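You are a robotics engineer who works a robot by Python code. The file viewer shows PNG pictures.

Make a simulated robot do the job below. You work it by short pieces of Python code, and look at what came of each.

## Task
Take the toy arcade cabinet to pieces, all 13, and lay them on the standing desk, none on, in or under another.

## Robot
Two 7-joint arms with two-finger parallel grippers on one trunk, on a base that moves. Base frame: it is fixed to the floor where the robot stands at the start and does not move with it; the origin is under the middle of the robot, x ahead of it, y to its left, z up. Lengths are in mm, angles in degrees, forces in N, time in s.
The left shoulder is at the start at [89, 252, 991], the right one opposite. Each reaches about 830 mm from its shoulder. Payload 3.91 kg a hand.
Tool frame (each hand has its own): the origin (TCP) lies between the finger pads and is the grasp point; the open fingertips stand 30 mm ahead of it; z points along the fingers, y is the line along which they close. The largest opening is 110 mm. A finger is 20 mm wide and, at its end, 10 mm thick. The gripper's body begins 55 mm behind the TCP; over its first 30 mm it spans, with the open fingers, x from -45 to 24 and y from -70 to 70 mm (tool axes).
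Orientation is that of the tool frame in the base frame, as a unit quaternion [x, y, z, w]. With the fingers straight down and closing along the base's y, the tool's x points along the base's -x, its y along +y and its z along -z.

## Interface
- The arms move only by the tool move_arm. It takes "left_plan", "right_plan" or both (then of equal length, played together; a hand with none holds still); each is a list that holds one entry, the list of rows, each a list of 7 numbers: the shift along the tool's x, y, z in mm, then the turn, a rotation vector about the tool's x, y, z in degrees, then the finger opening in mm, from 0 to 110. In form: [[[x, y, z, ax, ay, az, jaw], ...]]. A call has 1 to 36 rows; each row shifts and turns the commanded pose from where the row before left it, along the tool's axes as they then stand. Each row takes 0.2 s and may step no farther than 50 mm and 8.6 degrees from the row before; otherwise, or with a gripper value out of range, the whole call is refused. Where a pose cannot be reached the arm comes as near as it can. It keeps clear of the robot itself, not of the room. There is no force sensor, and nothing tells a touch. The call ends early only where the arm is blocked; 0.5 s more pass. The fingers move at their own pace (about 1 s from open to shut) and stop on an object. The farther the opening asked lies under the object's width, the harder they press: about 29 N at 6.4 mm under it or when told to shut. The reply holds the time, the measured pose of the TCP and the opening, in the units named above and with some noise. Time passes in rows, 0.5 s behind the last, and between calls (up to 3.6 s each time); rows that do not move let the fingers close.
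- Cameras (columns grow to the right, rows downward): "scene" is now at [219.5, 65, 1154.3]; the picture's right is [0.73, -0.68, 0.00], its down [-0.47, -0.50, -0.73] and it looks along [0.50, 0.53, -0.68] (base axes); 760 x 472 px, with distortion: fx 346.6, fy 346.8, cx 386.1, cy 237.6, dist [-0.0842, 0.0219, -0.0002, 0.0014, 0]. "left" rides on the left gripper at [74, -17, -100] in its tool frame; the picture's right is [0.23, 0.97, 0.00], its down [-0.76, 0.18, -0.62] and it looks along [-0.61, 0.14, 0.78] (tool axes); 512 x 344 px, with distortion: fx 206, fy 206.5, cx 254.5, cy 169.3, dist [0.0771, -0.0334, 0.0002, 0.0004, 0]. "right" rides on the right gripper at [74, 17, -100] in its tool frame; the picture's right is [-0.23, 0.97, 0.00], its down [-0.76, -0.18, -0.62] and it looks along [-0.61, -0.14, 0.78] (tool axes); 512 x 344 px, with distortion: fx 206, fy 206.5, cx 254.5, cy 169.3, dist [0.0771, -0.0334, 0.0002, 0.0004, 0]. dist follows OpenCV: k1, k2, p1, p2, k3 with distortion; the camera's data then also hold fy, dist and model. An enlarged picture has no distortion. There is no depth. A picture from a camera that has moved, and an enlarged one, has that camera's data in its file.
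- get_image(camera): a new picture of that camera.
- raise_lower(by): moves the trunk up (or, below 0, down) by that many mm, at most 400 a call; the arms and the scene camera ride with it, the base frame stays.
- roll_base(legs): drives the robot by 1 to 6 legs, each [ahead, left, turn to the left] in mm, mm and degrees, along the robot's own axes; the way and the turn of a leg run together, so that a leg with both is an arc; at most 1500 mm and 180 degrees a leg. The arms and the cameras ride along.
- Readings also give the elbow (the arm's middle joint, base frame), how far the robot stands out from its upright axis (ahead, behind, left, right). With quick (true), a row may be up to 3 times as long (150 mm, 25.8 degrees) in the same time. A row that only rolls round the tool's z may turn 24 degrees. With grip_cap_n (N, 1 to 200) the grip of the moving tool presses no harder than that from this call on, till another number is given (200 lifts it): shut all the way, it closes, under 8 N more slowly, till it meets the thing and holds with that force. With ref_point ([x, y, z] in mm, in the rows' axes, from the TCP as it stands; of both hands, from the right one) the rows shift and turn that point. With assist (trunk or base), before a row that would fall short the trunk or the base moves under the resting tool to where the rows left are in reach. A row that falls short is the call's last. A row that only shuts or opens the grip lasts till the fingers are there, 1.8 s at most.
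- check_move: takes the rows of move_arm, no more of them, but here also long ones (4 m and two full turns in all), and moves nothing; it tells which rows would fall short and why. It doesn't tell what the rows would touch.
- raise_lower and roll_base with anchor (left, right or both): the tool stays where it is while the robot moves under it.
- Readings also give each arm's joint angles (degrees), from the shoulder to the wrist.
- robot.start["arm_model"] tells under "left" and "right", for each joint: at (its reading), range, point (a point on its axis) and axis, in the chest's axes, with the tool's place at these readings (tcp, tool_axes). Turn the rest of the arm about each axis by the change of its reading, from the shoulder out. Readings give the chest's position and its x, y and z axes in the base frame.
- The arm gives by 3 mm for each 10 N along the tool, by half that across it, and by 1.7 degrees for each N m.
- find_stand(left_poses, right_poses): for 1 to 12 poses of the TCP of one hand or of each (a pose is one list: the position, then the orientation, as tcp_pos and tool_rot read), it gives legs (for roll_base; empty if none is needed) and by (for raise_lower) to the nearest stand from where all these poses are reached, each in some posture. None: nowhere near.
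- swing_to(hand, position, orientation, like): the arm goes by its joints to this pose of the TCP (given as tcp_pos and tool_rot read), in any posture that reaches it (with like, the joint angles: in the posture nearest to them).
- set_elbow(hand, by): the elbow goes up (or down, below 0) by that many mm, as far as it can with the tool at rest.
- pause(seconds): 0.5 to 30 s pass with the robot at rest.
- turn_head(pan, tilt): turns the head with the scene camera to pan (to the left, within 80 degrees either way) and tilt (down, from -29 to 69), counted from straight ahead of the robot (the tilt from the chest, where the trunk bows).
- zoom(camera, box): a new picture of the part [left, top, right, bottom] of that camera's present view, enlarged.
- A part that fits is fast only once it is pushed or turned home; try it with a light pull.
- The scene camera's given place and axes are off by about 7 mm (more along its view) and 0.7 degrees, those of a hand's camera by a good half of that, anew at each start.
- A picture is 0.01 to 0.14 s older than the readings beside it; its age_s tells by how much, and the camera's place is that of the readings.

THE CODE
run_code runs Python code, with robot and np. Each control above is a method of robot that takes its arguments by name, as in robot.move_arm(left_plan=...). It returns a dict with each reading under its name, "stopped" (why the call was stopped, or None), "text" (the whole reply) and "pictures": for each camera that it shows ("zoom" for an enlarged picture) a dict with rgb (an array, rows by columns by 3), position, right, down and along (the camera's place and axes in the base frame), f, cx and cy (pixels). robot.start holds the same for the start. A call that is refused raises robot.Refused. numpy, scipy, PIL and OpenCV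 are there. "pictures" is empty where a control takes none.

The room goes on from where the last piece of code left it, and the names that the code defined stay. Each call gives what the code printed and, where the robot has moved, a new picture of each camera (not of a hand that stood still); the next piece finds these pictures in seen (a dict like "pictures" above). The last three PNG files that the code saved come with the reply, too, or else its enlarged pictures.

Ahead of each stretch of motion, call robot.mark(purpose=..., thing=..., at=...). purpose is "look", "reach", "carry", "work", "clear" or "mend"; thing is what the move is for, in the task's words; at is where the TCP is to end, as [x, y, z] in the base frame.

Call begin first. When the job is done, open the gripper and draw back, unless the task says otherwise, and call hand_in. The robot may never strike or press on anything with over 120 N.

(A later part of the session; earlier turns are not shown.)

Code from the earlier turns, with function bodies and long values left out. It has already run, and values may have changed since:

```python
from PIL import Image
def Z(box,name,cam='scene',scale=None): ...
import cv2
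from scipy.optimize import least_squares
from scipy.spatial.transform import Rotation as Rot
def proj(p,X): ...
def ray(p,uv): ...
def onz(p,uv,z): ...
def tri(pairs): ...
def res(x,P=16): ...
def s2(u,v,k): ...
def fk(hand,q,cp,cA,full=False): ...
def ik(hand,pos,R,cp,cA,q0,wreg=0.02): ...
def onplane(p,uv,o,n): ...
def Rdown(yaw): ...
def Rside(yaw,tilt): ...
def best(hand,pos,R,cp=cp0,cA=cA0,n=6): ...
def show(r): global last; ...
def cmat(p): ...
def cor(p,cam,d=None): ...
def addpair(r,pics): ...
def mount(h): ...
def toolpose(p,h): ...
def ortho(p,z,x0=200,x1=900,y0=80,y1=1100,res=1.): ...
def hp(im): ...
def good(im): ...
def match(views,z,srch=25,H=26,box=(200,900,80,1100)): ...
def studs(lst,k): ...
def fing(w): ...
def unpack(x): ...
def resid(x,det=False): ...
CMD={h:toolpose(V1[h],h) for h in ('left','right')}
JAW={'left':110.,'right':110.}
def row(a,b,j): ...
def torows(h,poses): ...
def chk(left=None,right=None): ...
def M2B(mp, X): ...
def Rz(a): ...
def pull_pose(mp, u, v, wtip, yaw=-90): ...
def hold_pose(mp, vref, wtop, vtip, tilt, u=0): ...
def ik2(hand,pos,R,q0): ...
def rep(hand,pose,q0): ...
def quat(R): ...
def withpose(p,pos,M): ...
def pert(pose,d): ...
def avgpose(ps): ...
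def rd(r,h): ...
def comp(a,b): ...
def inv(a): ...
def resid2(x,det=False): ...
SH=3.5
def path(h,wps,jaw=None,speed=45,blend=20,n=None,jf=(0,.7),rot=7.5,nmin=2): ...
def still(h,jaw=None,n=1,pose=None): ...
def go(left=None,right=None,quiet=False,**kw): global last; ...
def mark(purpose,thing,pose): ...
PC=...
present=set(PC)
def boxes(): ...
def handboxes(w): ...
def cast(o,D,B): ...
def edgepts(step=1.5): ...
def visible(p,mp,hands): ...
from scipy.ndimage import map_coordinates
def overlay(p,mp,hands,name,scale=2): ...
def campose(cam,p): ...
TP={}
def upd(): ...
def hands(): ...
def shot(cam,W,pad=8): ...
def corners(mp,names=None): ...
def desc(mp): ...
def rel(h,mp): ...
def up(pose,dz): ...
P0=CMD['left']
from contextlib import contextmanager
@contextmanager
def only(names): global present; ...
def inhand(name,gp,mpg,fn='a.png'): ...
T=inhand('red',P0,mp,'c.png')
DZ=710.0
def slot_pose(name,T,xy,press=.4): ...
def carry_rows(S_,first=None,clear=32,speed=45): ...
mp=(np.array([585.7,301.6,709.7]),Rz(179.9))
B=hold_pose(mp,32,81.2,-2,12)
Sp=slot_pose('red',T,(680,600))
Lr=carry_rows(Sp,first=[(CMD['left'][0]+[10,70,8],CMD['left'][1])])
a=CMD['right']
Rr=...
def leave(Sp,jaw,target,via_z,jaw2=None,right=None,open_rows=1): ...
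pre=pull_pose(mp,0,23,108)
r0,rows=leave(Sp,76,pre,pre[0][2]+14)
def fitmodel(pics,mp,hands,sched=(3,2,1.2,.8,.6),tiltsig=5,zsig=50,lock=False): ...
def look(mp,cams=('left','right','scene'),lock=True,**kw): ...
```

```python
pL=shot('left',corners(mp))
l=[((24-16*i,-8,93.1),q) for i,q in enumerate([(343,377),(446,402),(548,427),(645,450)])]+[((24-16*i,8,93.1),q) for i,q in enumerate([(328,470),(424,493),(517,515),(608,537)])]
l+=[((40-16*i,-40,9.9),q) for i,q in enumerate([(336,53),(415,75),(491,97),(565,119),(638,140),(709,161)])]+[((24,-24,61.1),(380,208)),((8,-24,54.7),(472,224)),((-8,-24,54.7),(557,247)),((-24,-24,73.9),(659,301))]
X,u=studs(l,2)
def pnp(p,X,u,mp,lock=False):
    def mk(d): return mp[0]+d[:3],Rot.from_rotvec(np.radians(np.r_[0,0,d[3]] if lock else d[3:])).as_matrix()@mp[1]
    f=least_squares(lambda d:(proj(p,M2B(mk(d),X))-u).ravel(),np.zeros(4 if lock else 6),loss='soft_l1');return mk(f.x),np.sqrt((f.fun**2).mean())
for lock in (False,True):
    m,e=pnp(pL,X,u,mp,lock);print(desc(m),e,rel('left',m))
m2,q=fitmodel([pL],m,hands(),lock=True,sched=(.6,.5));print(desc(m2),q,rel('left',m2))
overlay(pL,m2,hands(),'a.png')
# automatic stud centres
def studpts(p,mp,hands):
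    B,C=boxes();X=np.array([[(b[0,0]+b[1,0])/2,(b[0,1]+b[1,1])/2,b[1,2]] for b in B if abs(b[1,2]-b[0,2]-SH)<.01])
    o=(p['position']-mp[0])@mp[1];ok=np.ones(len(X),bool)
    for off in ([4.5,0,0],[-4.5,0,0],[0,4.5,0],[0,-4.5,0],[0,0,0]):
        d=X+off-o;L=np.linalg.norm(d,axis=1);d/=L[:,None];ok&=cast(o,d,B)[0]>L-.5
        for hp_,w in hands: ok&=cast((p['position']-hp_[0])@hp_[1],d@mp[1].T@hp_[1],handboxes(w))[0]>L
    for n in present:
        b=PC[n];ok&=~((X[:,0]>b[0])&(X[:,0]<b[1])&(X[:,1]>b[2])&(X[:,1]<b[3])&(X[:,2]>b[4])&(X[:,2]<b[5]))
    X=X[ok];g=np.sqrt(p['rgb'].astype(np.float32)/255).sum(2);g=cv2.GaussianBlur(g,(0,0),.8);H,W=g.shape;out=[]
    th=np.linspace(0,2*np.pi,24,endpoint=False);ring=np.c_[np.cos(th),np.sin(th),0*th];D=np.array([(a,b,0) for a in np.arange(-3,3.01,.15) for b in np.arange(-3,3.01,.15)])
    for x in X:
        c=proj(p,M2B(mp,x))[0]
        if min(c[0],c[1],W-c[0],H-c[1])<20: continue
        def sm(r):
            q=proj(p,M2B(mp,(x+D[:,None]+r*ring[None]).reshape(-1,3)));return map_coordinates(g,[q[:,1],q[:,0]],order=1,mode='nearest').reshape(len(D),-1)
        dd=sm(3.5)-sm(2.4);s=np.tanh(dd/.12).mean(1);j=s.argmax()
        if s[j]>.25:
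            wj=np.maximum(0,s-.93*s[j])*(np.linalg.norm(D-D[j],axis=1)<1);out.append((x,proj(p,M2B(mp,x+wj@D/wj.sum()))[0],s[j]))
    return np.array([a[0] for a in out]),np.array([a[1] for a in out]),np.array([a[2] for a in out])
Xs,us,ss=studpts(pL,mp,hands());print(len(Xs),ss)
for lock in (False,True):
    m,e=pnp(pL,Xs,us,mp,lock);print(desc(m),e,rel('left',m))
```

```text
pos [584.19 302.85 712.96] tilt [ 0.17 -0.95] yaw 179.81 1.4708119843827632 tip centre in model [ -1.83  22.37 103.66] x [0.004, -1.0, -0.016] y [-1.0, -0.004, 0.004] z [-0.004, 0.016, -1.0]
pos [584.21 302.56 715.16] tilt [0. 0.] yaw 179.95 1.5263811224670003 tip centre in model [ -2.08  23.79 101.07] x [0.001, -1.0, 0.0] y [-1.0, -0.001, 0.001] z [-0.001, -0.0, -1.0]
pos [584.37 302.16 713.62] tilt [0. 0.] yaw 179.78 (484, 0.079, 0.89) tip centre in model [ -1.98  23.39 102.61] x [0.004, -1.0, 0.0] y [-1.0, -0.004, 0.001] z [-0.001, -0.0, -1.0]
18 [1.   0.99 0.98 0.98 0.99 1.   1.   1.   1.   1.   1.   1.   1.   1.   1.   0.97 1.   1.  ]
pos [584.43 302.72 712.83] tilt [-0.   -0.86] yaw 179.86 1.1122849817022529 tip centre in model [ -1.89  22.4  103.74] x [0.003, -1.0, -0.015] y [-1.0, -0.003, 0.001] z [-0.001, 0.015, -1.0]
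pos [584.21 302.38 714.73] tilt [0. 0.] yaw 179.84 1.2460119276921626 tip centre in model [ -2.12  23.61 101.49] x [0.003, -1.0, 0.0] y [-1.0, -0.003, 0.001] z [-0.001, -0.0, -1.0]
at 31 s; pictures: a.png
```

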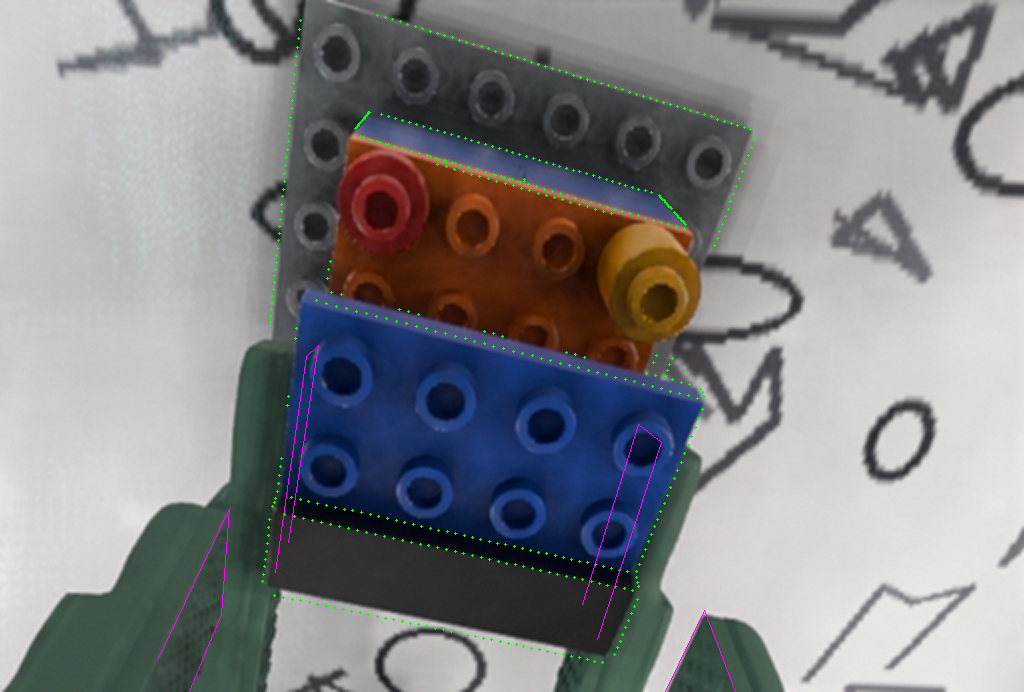

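```python
lo=Xs[:,2]<80
for sh in (0,.5,1.0):
    m,e=pnp(pL,Xs[lo]+[0,0,sh],us[lo],mp,True);print('low',sh,desc(m),e,rel('left',m)[:45])
    m,e=pnp(pL,Xs[~lo]+[0,0,sh],us[~lo],mp,False);print('top',sh,desc(m),e,rel('left',m)[:45])
pR=shot('right',corners(mp,['bplate','tile','lblue']),pad=25);pS=shot('scene',corners(mp,['bplate','tile','lblue']))
with only(['bplate','tile']):
    for p in (pL,pR):
        m,q=fitmodel([p],mp,hands(),sched=(2,1.5,1,.6));print(desc(m),q,rel('left',m)[:45])
    m,q=fitmodel([pL,pR],mp,hands(),sched=(2,1.5,1,.6));print(desc(m),q,rel('left',m)[:45])
    overlay(pL,m,hands(),'a.png');overlay(pR,m,hands(),'b.png')
Image.fromarray(pS['rgb']).resize((1216,756),Image.LANCZOS).save('c.png')
```

```text
low 0 pos [584.47 302.32 711.2 ] tilt [0. 0.] yaw 179.84 0.38441873066526694 tip centre in model [ -1.85  23.55 105.03] x 
top 0 pos [584.66 307.21 713.49] tilt [-0.16 -3.6 ] yaw 179.86 0.05346970643431352 tip centre in model [ -1.94  21.93 104.32] x 
low 0.5 pos [584.47 302.32 710.7 ] tilt [0. 0.] yaw 179.84 0.384418762032503 tip centre in model [ -1.85  23.55 105.53] x 
top 0.5 pos [584.66 307.24 712.99] tilt [-0.16 -3.6 ] yaw 179.86 0.0534697062861272 tip centre in model [ -1.94  21.93 104.82] x 
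low 1.0 pos [584.47 302.32 710.2 ] tilt [0. 0.] yaw 179.84 0.38441876133070785 tip centre in model [ -1.85  23.55 106.03] x 
top 1.0 pos [584.67 307.27 712.49] tilt [-0.16 -3.6 ] yaw 179.86 0.05346970659978137 tip centre in model [ -1.94  21.93 105.32] x 
pos [584.45 309.09 712.73] tilt [-0.03 -4.86] yaw 179.81 (283, 0.061, 0.85) tip centre in model [ -1.93  21.43 105.69] x 
pos [585.27 308.18 711.28] tilt [-0.13 -3.83] yaw 179.82 (205, 0.044, 1.0) tip centre in model [ -1.31  22.33 106.68] x 
pos [584.85 307.03 711.94] tilt [-0.07 -3.69] yaw 179.91 (483, 0.091, 0.92) tip centre in model [ -1.58  21.48 105.88] x
at 31 s; pictures: a.png, b.png, c.png
```

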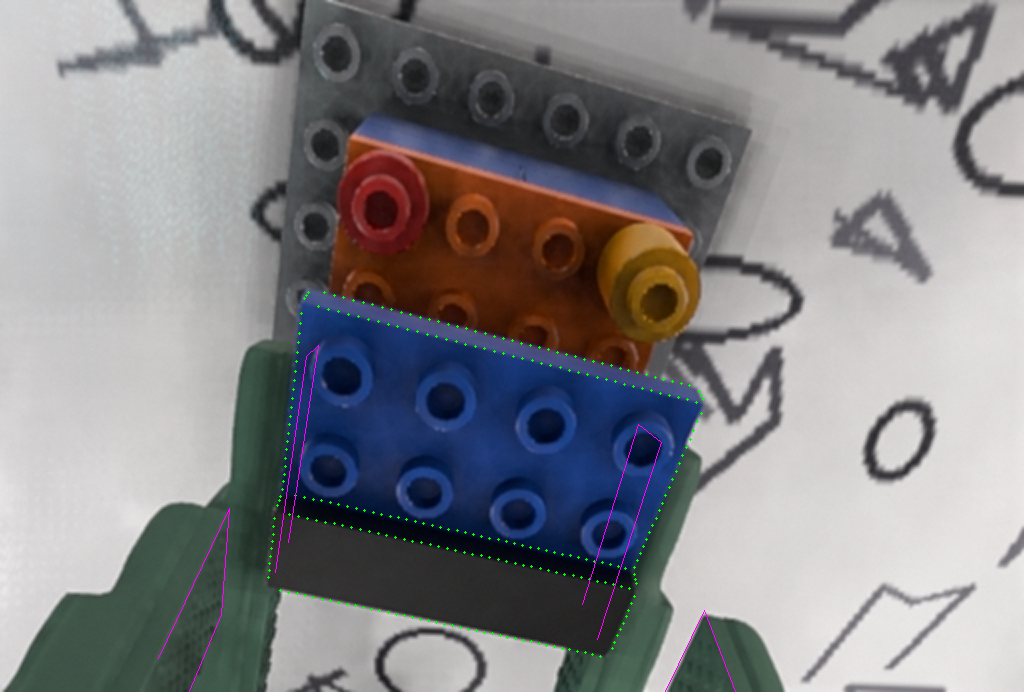

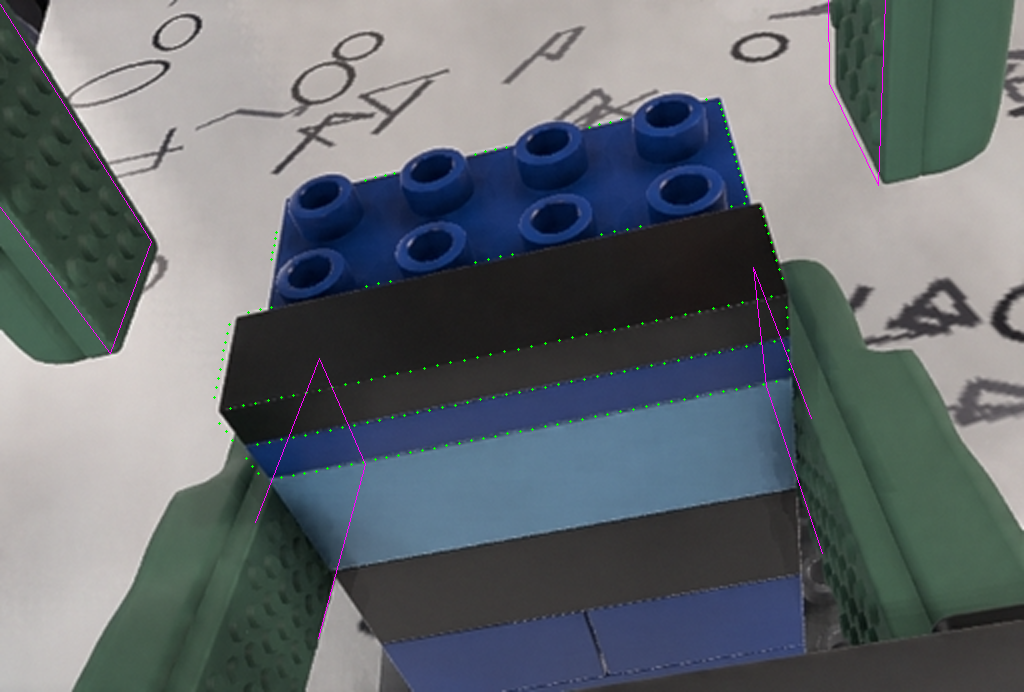

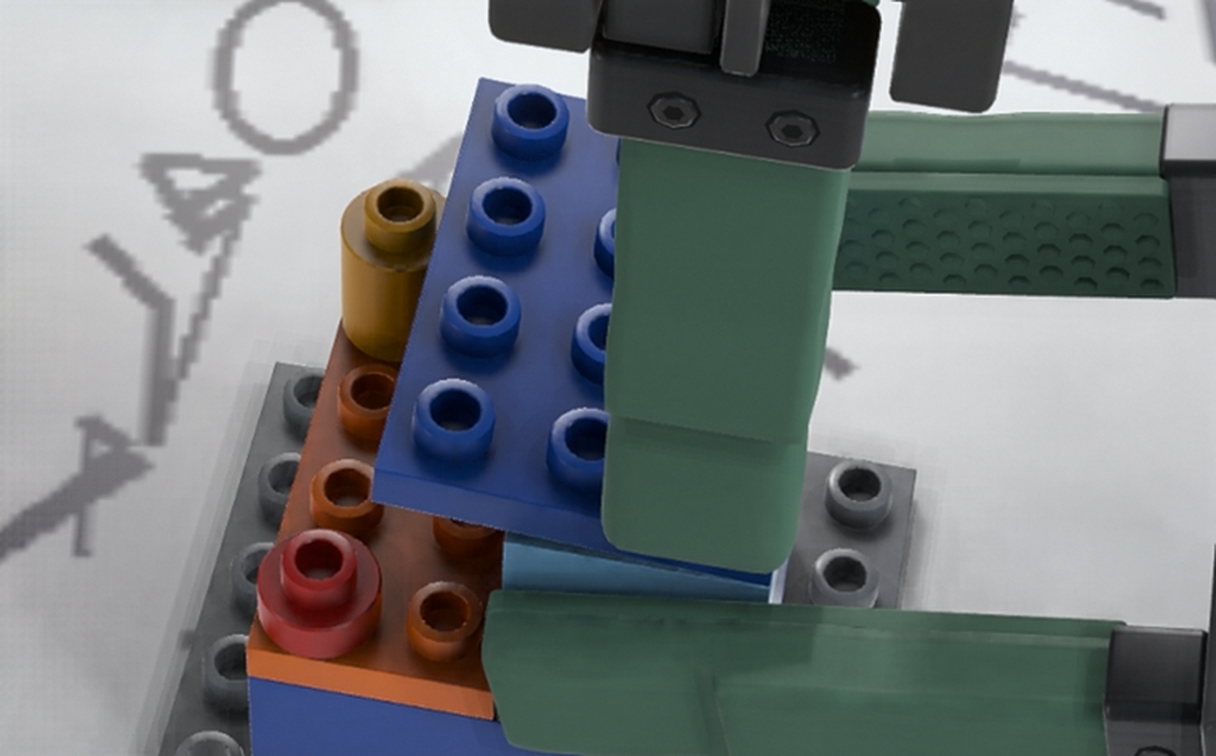

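```python
mt=(np.array([584.9,307.1,712.0]),m[1]);print(desc(mt))
mt=(mt[0],Rot.from_euler('x',3.65,degrees=True).as_matrix()@Rz(179.85));print(desc(mt))
G=pull_pose(mt,0,24,90.9)
mark('reach','black tile',G)
go(left=path('left',[G],jaw=70,speed=9))
def top_fit(names,m0):
    upd();pL=shot('left',corners(m0,names),pad=20);pR=shot('right',corners(m0,names),pad=25)
    with only(names):
        Xs,us,ss=studpts(pL,m0,hands())
        if len(Xs)>=4:
            m,e=pnp(pL,Xs+[0,0,.7],us,m0);print('studs',len(Xs),desc(m),round(e,2),rel('left',m))
        for p,n in ((pL,'a.png'),(pR,'b.png')):
            m,q=fitmodel([p],m0,hands(),sched=(2,1.5,1,.6));print(desc(m),q,rel('left',m)[:45]);overlay(p,m,hands(),n)
    print('TP-CMD',TP['left'][0]-CMD['left'][0])
top_fit(['bplate','tile'],mt)
```

```text
pos [584.9 307.1 712. ] tilt [-0.07 -3.69] yaw 179.91
pos [584.9 307.1 712. ] tilt [ 0.   -3.65] yaw 179.85
t=31.9 stopped=None
  left err [ 0.76 -1.25 -0.03] rot [-0.09 -0.01  0.15] fk-err [ 1.28 -0.42 -1.23] fk-rot [-0.12  0.01 -0.01] w 69.6
  right err [-0.85 -0.88 -0.33] rot [0.   0.05 0.04] fk-err [-1.16 -0.97 -0.44] fk-rot [ 0.04  0.15 -0.2 ] w 63.5
studs 8 pos [584.55 307.12 712.78] tilt [-0.1  -3.87] yaw 179.84 0.08 tip centre in model [-1.23 24.22 89.89] x [0.003, -1.0, -0.004] y [-1.0, -0.003, -0.002] z [0.002, 0.004, -1.0]
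pos [584.07 308.13 712.64] tilt [ 0.16 -4.65] yaw 179.81 (268, 0.039, 0.83) tip centre in model [-1.32 23.98 90.44] x [0.
pos [585.23 307.8  711.37] tilt [-0.09 -3.74] yaw 179.76 (193, 0.066, 0.99) tip centre in model [-0.57 25.01 91.29] x [0.
TP-CMD [ 0.73 -0.46 -0.36]
at 32 s; pictures: scene, left, a.png, b.png
```

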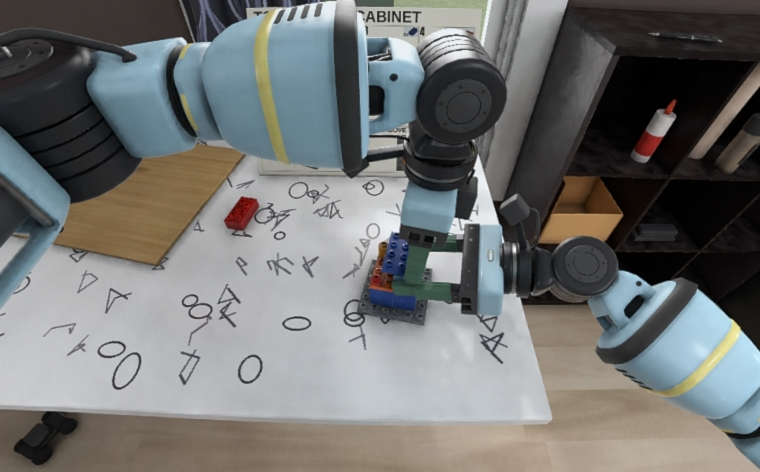

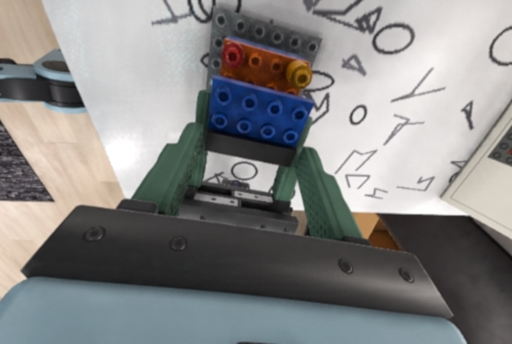

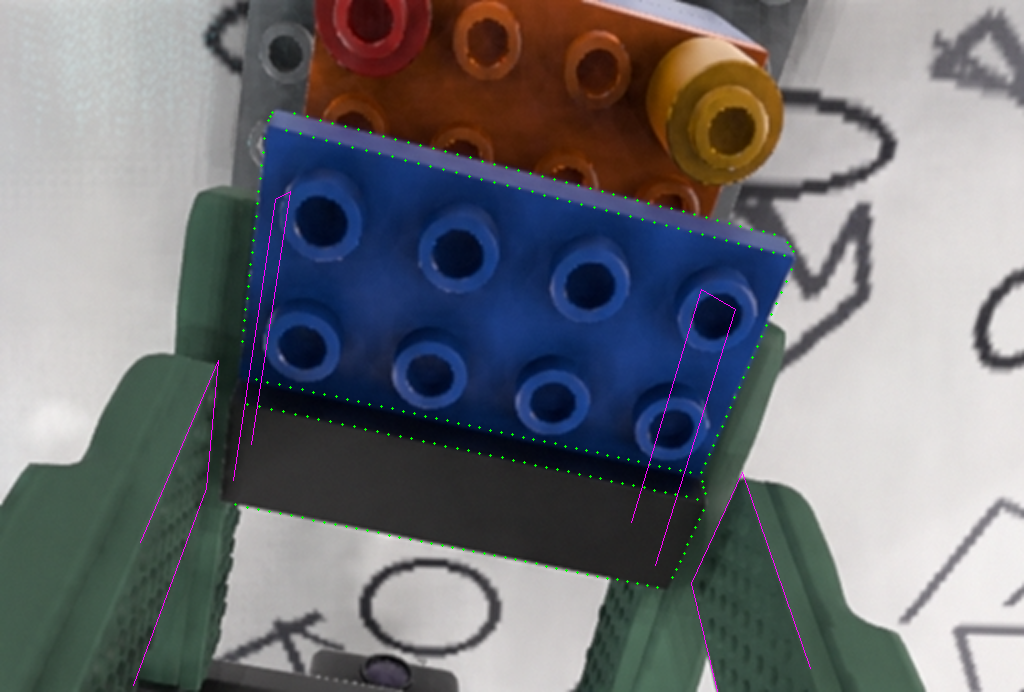

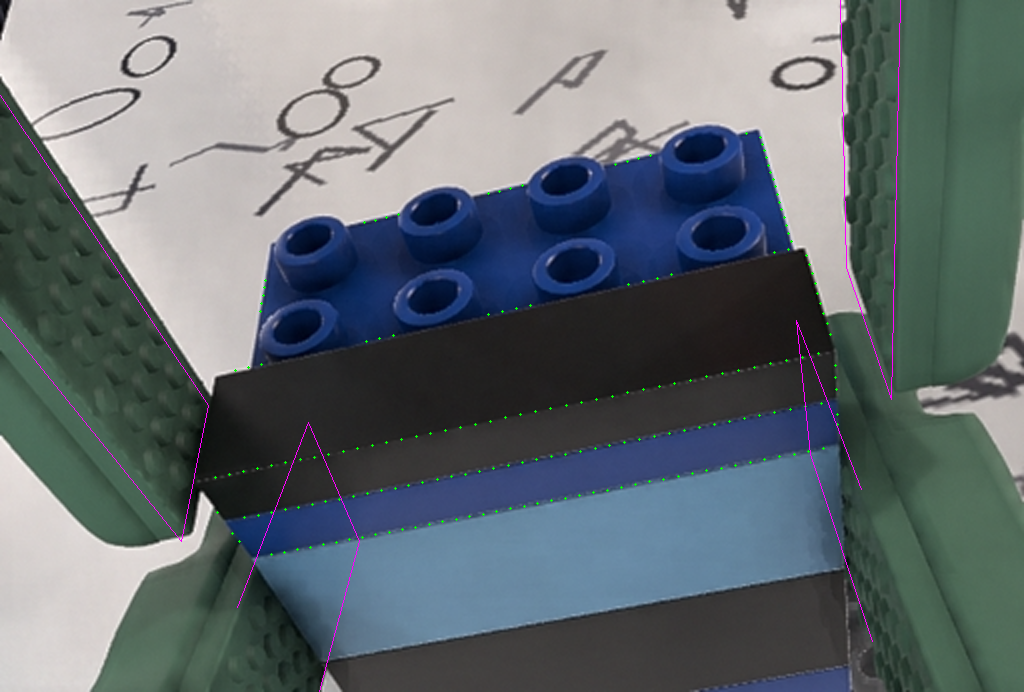

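```python
G=(CMD['left'][0]+[-.8,0,.4],CMD['left'][1])
mark('work','black tile',up(G,16))
go(left=[(*G,70),(*G,55)]);upd();Gt=TP['left']
def pullrows(P,ds,jaw=55): return [(P[0]-d*P[1][:,2],P[1],jaw) for d in ds]
r=go(left=pullrows(G,(2,5,8,11.5,14.5,16)))
upd();p=shot('right',corners(mt,['bplate','tile','lblue']),pad=45);Image.fromarray(p['rgb']).resize((1024,692),Image.LANCZOS).save('a.png')
p=shot('scene',corners(mp),pad=12);Image.fromarray(p['rgb']).resize((1216,756),Image.LANCZOS).save('b.png')
```

```text
t=32.7 stopped=None
  left err [ 0.46 -1.65 -1.33] rot [-0.09 -0.01  0.15] fk-err [ 0.6  -0.91 -1.77] fk-rot [-0.09  0.01 -0.11] w 63.1
  right err [-0.95 -0.88 -0.33] rot [0.   0.05 0.04] fk-err [-1.16 -0.97 -0.44] fk-rot [ 0.04  0.15 -0.2 ] w 63.5
t=34.2 stopped=None
  left err [0.96 0.87 0.91] rot [-0.08 -0.01  0.23] fk-err [1.15 0.24 0.01] fk-rot [-0.06 -0.01 -0.02] w 62.9
  right err [-0.95 -0.58 -0.33] rot [ 0.    0.15 -0.09] fk-err [-0.86 -0.76 -0.4 ] fk-rot [-0.03  0.1  -0.26] w 63.5
at 34 s; pictures: scene, left, a.png, b.png
```

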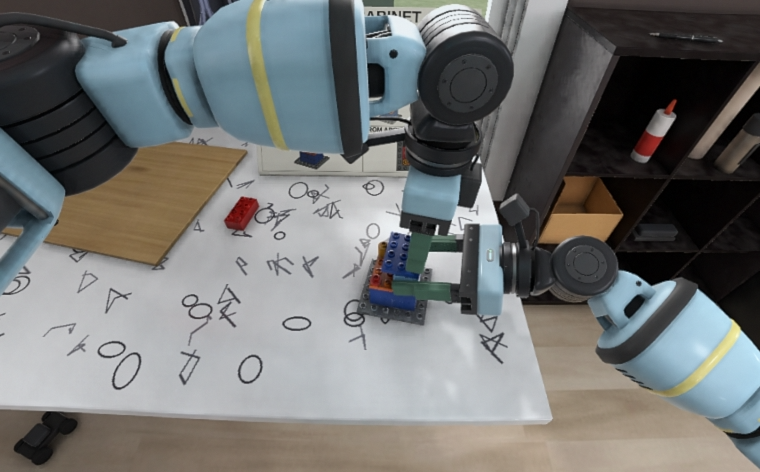

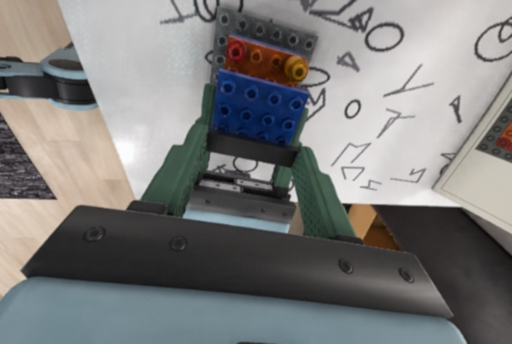

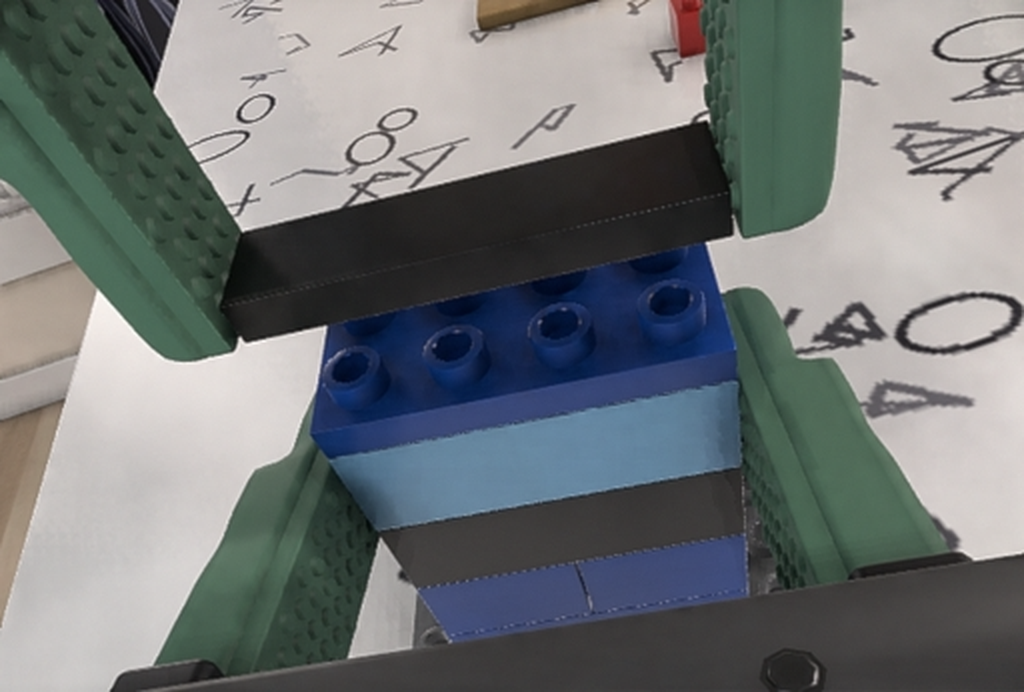

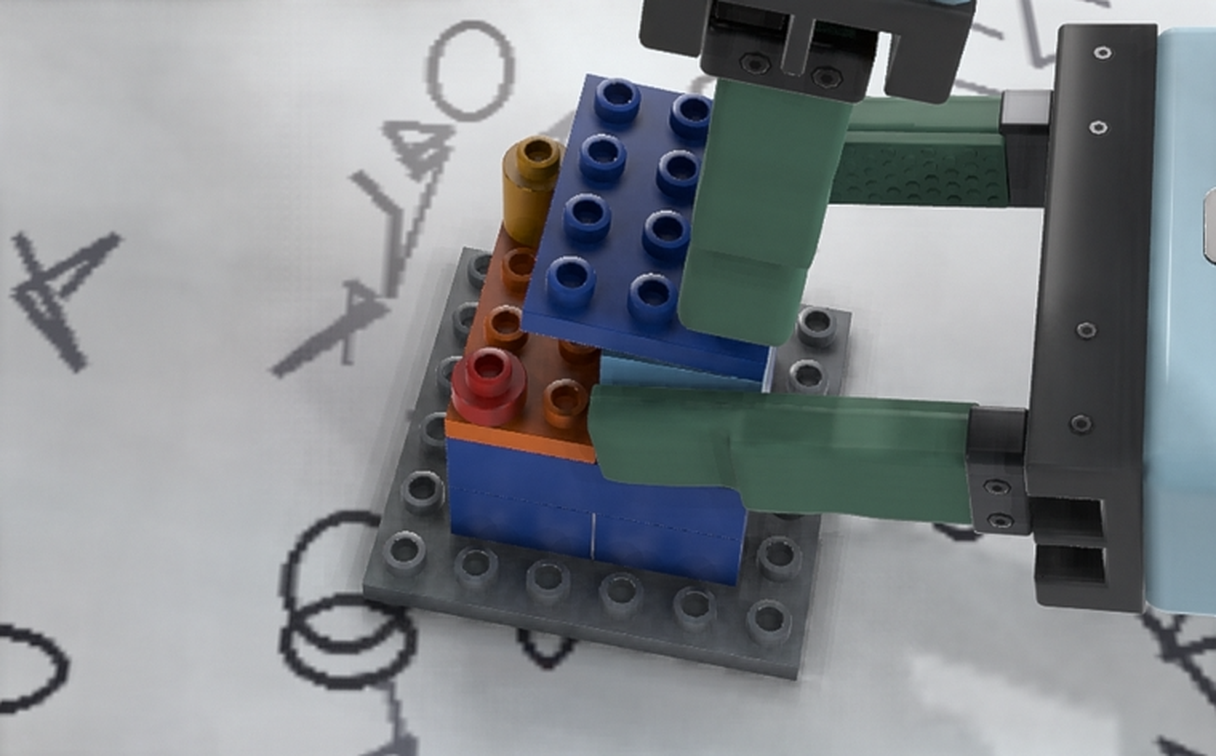

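```python
present.discard('tile')
top_fit(['bplate'],mt)
def Tfrom(u,v,wtip,yaw=-90): # model pose in the tool for a nominal grasp
    return inv(pull_pose((np.zeros(3),np.eye(3)),u,v,wtip,yaw))
def ease_rows(h,wps,jaw=None,speed=46,blend=22,tail=(4,1,0),jf=(0,.7)):
    """path that ends with a short straight, slow run along the tool's axis"""
    E=wps[-1]; back=lambda d:(E[0]-d*E[1][:,2],E[1])
    rows=path(h,list(wps[:-1])+[back(tail[0])],jaw=jaw,speed=speed,blend=blend,jf=jf)
    return rows+[(*back(d),rows[-1][2]) for d in tail[1:]]
def place(name,thing,T,xy,right=None,rise=10,press=.3):
    Sp=slot_pose(name,T,xy,press);a=CMD['left'];d=Sp[0]-a[0];d[2]=0;d/=np.linalg.norm(d)
    f=a[0]+d*75+[0,0,rise];f[2]=max(f[2],Sp[0][2]+45)
    rows=ease_rows('left',[(f,a[1]),up(Sp,45),Sp])
    mark('carry',thing,Sp);go(left=rows,right=right);return Sp
def next_grasp(Sp,prev,thing,G,jaw_open,jaw,over=32,via=None,right=None):
    mark('clear',prev,up(Sp,45));go(left=still('left',jaw_open),quiet=True)
    top=(G[0]-over*G[1][:,2],G[1]);d=Sp[0]-top[0];d[2]=0;d/=np.linalg.norm(d)
    w=[up(Sp,45),(top[0]+d*80+[0,0,6 if via is None else via],G[1]),top,G]
    mark('reach',thing,G);go(left=ease_rows('left',w,jaw=jaw,jf=(.25,.8),speed=48),right=right)
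Sp=place('tile','black tile',Tfrom(0,24.5,90.6),(580,605),rise=6)
G=pull_pose(mt,.8,9,84.8)
next_grasp(Sp,'black tile','blue plate',G,74,74)
top_fit(['bplate'],mt)
```

```text
studs 12 pos [583.13 306.49 713.22] tilt [ 0.85 -2.96] yaw 179.76 0.54 tip centre in model [ -0.19  24.23 106.84] x [0.007, -1.0, 0.011] y [-1.0, -0.007, 0.015] z [-0.015, -0.011, -1.0]
pos [587.84 311.37 712.08] tilt [-2.3  -6.35] yaw 180.39 (163, 0.039, 0.92) tip centre in model [ -1.09  22.59 109.79] x 
pos [585.3  306.2  710.79] tilt [-0.12 -2.6 ] yaw 179.51 (118, 0.047, 0.99) tip centre in model [  0.09  24.51 109.09] x 
TP-CMD [0.75 0.44 1.1 ]
t=37.0 stopped=None
  left err [-0.4 -1.8 -0.2] rot [0. 0. 0.] fk-err [ 1.33 -1.68 -2.75] fk-rot [-0.06  0.13 -0.34] w 62.9
  right err [-0.95 -0.58 -0.33] rot [0.07 0.11 0.09] fk-err [-1.59 -0.53 -3.22] fk-rot [-0.04  0.29 -0.19] w 63.5
t=40.6 stopped=None
  left err [ 0.42  1.59 -0.19] rot [-0.16  0.23  0.24] fk-err [ 0.35  0.83 -5.76] fk-rot [-0.17  0.38 -0.14] w 74.2
  right err [-0.75 -0.88 -0.33] rot [0.   0.18 0.14] fk-err [-1.13 -1.33 -4.93] fk-rot [-0.04  0.34 -0.24] w 63.5
studs 12 pos [585.03 307.52 712.77] tilt [ 0.15 -3.62] yaw 179.77 0.15 tip centre in model [ 0.45  7.65 84.02] x [0.004, -1.0, -0.002] y [-1.0, -0.004, 0.0] z [-0.0, 0.002, -1.0]
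pos [585.93 308.65 712.8 ] tilt [-0.52 -4.38] yaw 180.03 (171, 0.032, 0.99) tip centre in model [ 0.39  7.66 84.17] x [-0
pos [584.91 308.07 711.37] tilt [ 0.21 -3.84] yaw 180.00 (149, 0.048, 1.0) tip centre in model [ 0.45  7.78 85.49] x [0.
TP-CMD [0.78 1.94 0.09]
at 41 s; pictures: scene, left, a.png, b.png
```

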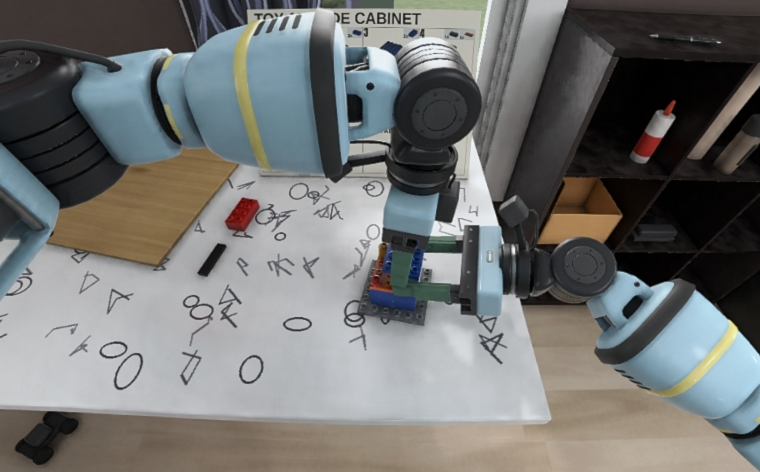

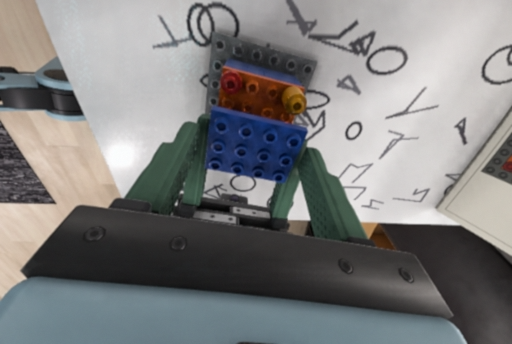

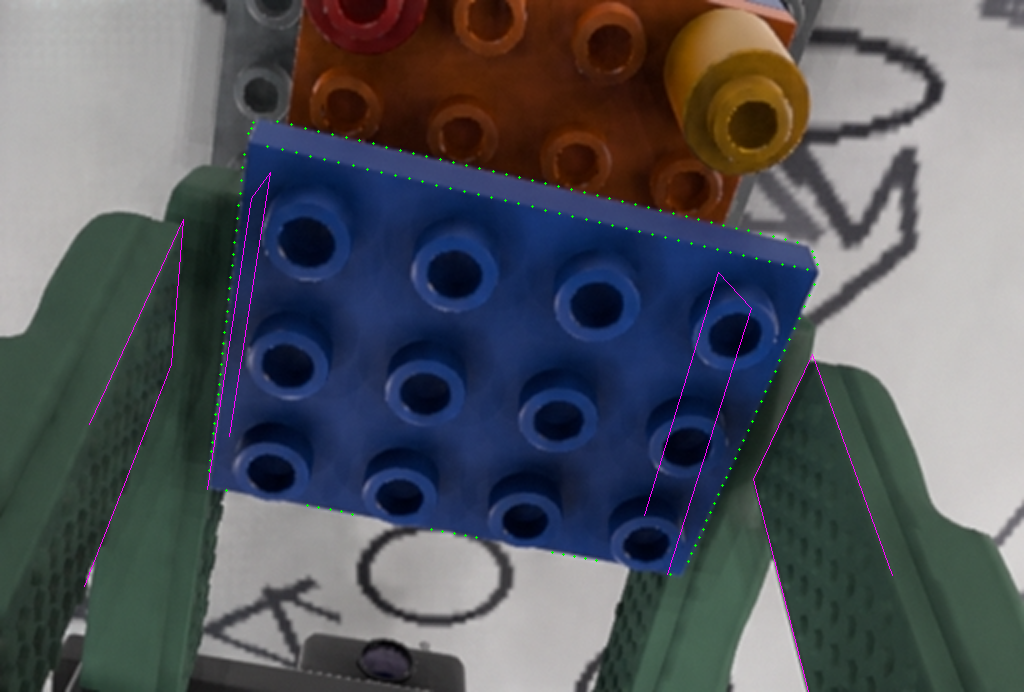

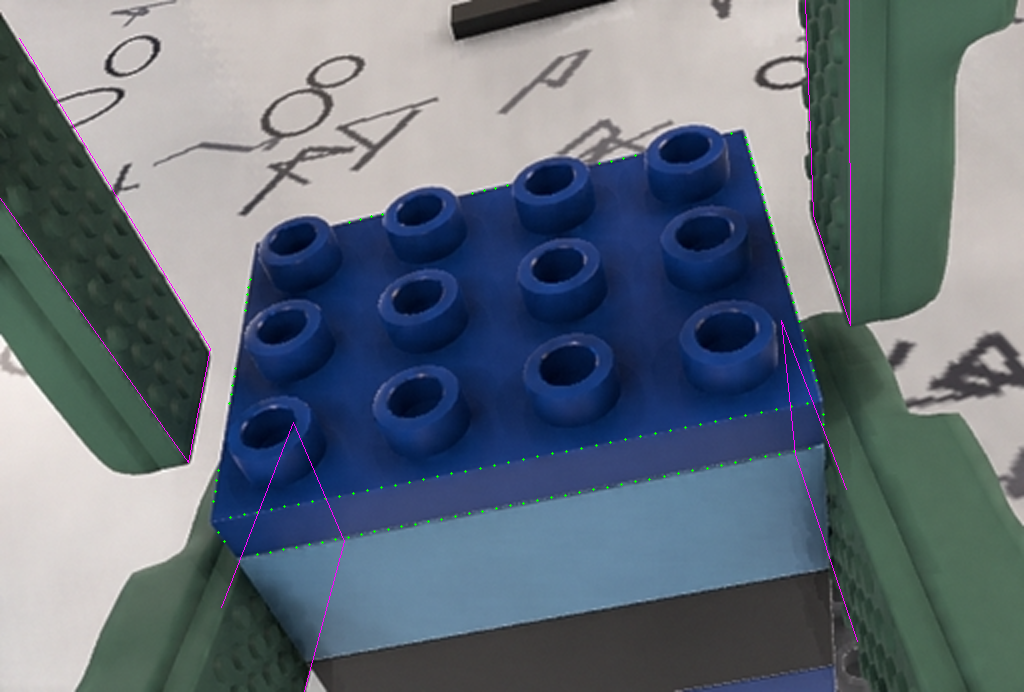

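```python
def grip_pull(thing,adj=(0,0,0),total=26,jaw=55):
    global Gp
    G=(CMD['left'][0]+adj,CMD['left'][1]);Gp=G
    mark('work',thing,(G[0]-total*G[1][:,2],G[1]))
    ds=[d for d in (2,5.5,9.5,13.5,17.5,21.5,25,28,31) if d<total-1]+[total]
    go(left=([(*G,JAW['left'])] if np.any(adj) else [])+[(*G,jaw)])
    return go(left=pullrows(G,ds,jaw))
def views2(W=None):
    upd();W=corners(mp) if W is None else W
    p=shot('right',W,pad=30);Image.fromarray(p['rgb']).resize((922,623),Image.LANCZOS).save('a.png')
    p=shot('scene',W,pad=14);Image.fromarray(p['rgb']).resize((1064,662),Image.LANCZOS).save('b.png')
r=grip_pull('blue plate',total=24);views2()
```

```text
t=41.2 stopped=None
  left err [ 0.62  1.59 -0.19] rot [-0.16  0.23  0.24] fk-err [ 0.67  0.92 -5.75] fk-rot [-0.14  0.27 -0.04] w 62.8
  right err [-1.15 -0.78 -0.33] rot [0.   0.18 0.14] fk-err [-1.22 -1.29 -4.73] fk-rot [ 0.02  0.32 -0.21] w 63.5
t=43.1 stopped=None
  left err [-0.58 -0.78  0.75] rot [-0.16  0.23  0.24] fk-err [-0.6  -0.51 -5.33] fk-rot [-0.12  0.29 -0.07] w 63.1
  right err [-0.85 -0.78 -0.33] rot [-0.06  0.11  0.09] fk-err [-1.13 -1.33 -4.93] fk-rot [-0.04  0.34 -0.24] w 63.5
at 43 s; pictures: scene, left, a.png, b.png
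```

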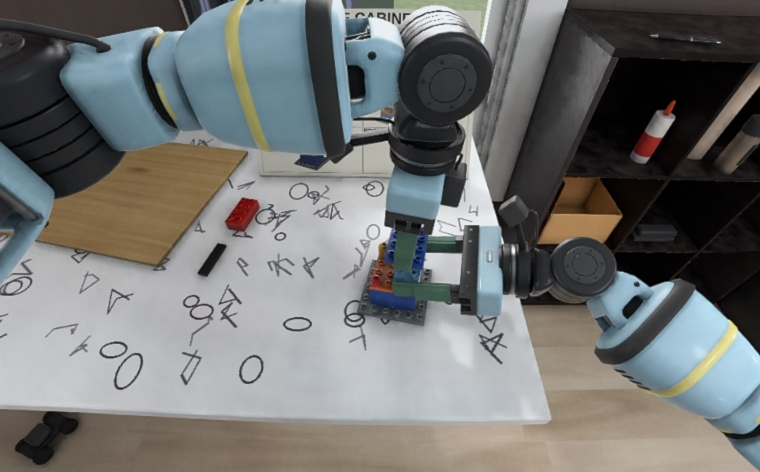

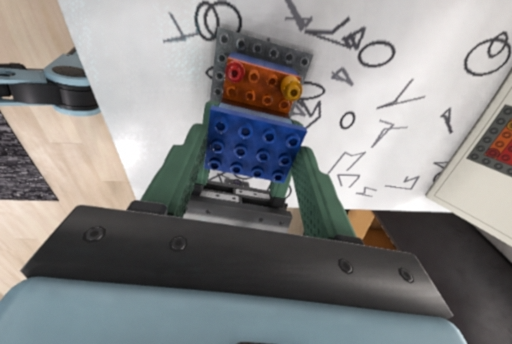

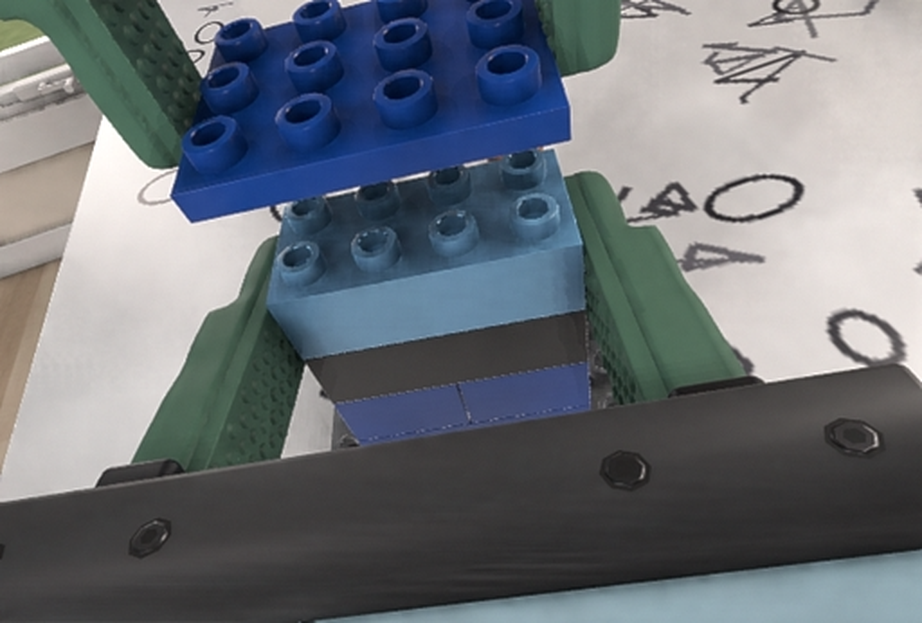

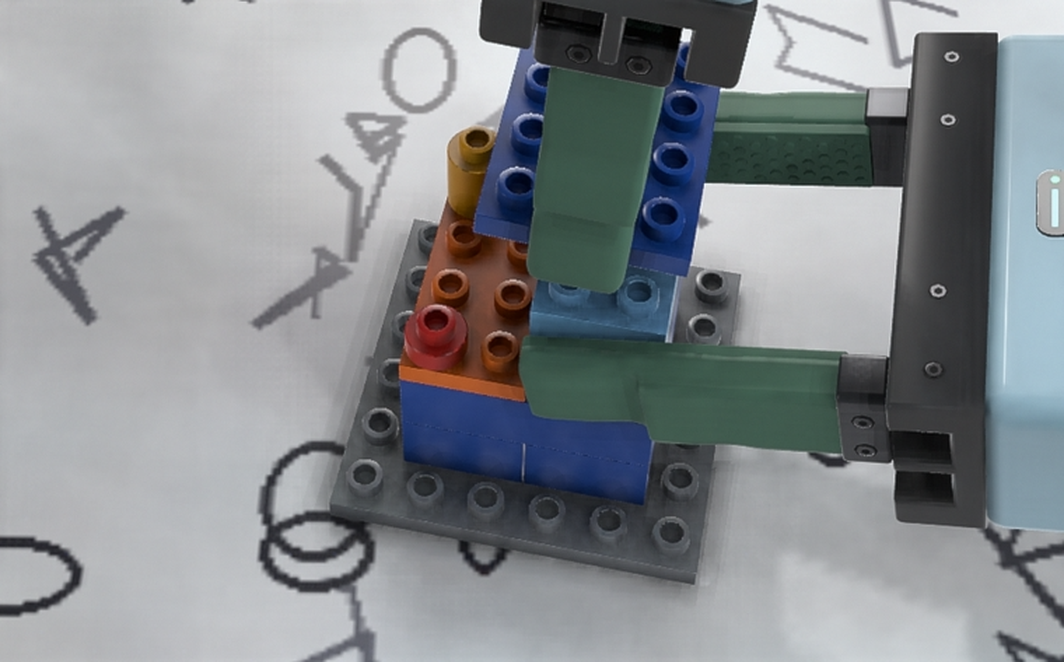

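```python
present.discard('bplate')
def inhand2(name,T0,fn='c.png'):
    upd();m=comp(TP['left'],T0)
    with only([name]):
        p=shot('left',corners(m),pad=14)
        Xs,us,ss=studpts(p,m,hands())
        if len(Xs)>=6:
            m,e=pnp(p,Xs+[0,0,.9],us,m);q=(len(Xs),round(e,2))
        else: m,q=fitmodel([p],m,hands(),sched=(2,1.2,.8,.6))
        overlay(p,m,hands(),fn)
    print(name,'in hand',q,rel('left',m));return comp(inv(TP['left']),m)
T=inhand2('bplate',Tfrom(0,7.7,84.3))
def regrip(Bn,jaw_open=71,lead=2):
    a=CMD['right']
    return still('right',n=lead)+[(*a,jaw_open)]*2+[(a[0]+(Bn[0]-a[0])*k,Bn[1],jaw_open) for k in (.2,.55,.85,1)]+[(*Bn,jaw_open),(*Bn,55)]
mp=(np.array([585.1,301.7,709.8]),Rz(179.85))
Cp=hold_pose(mp,32,61.6,-2,12,u=-.5)
assert abs(T[1][2,2]+1)<.002
Sp=place('bplate','blue plate',T,(480,600),right=regrip(Cp),rise=4)
G=pull_pose(mp,0,16.5,68)
next_grasp(Sp,'blue plate','light blue brick',G,74,74,over=38)
o=look(mp)
```

```text
bplate in hand (12, np.float64(0.26)) tip centre in model [-0.12  7.51 84.34] x [0.005, -1.0, 0.003] y [-1.0, -0.005, 0.004] z [-0.004, -0.004, -1.0]
t=45.7 stopped=None
  left err [0.07 1.61 1.56] rot [ 0.08  0.08 -0.16] fk-err [1.37 0.68 0.39] fk-rot [ 0.02  0.2  -0.43] w 63.1
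  right err [-0.72 -1.48  0.27] rot [0.   0.05 0.09] fk-err [-0.26 -1.44  0.6 ] fk-rot [-0.02  0.05 -0.15] w 63.3
t=49.3 stopped=None
  left err [-2.26 -1.2   0.4 ] rot [ 0.08  0.08 -0.01] fk-err [-1.17 -0.7   1.8 ] fk-rot [ 0.05  0.03 -0.16] w 74.0
  right err [-0.72 -1.48  0.27] rot [ 0.    0.15 -0.04] fk-err [-0.61 -1.65  1.98] fk-rot [ 0.    0.05 -0.11] w 63.3
joint pos [584.94 301.55 710.22] tilt [0. 0.] yaw 180.03 (1077, 0.156, 0.68)
     left tip centre in model [ 1.78 16.58 67.35] x [-0.003, -1.0, 0.004] y [-1.0, 0.003, -0.002] z [0.002, -0.004, -1.0] | TP-CMD [-1.83 -0.34 -0.23]
     right tip centre in model [-0.5   0.89 44.41] x [-0.002, -0.208, 0.978] y [-1.0, 0.003, -0.002] z [-0.002, -0.978, -0.208] | TP-CMD [-0.14 -0.96  0.22]
left pos [584.54 301.49 709.57] tilt [0. 0.] yaw 179.87 (541, 0.076, 0.91) tip centre in model [ 1.33 16.52 68.  ] x [-0
right pos [585.37 302.35 709.56] tilt [0. 0.] yaw 179.90 (205, 0.039, 0.99) tip centre in model [-0.07  1.69 45.07] x [-0
scene pos [586.24 301.29 708.2 ] tilt [0. 0.] yaw 179.93 (335, 0.041, 0.99)
at 49 s; pictures: scene, right, left, a.png, b.png, c.png
```

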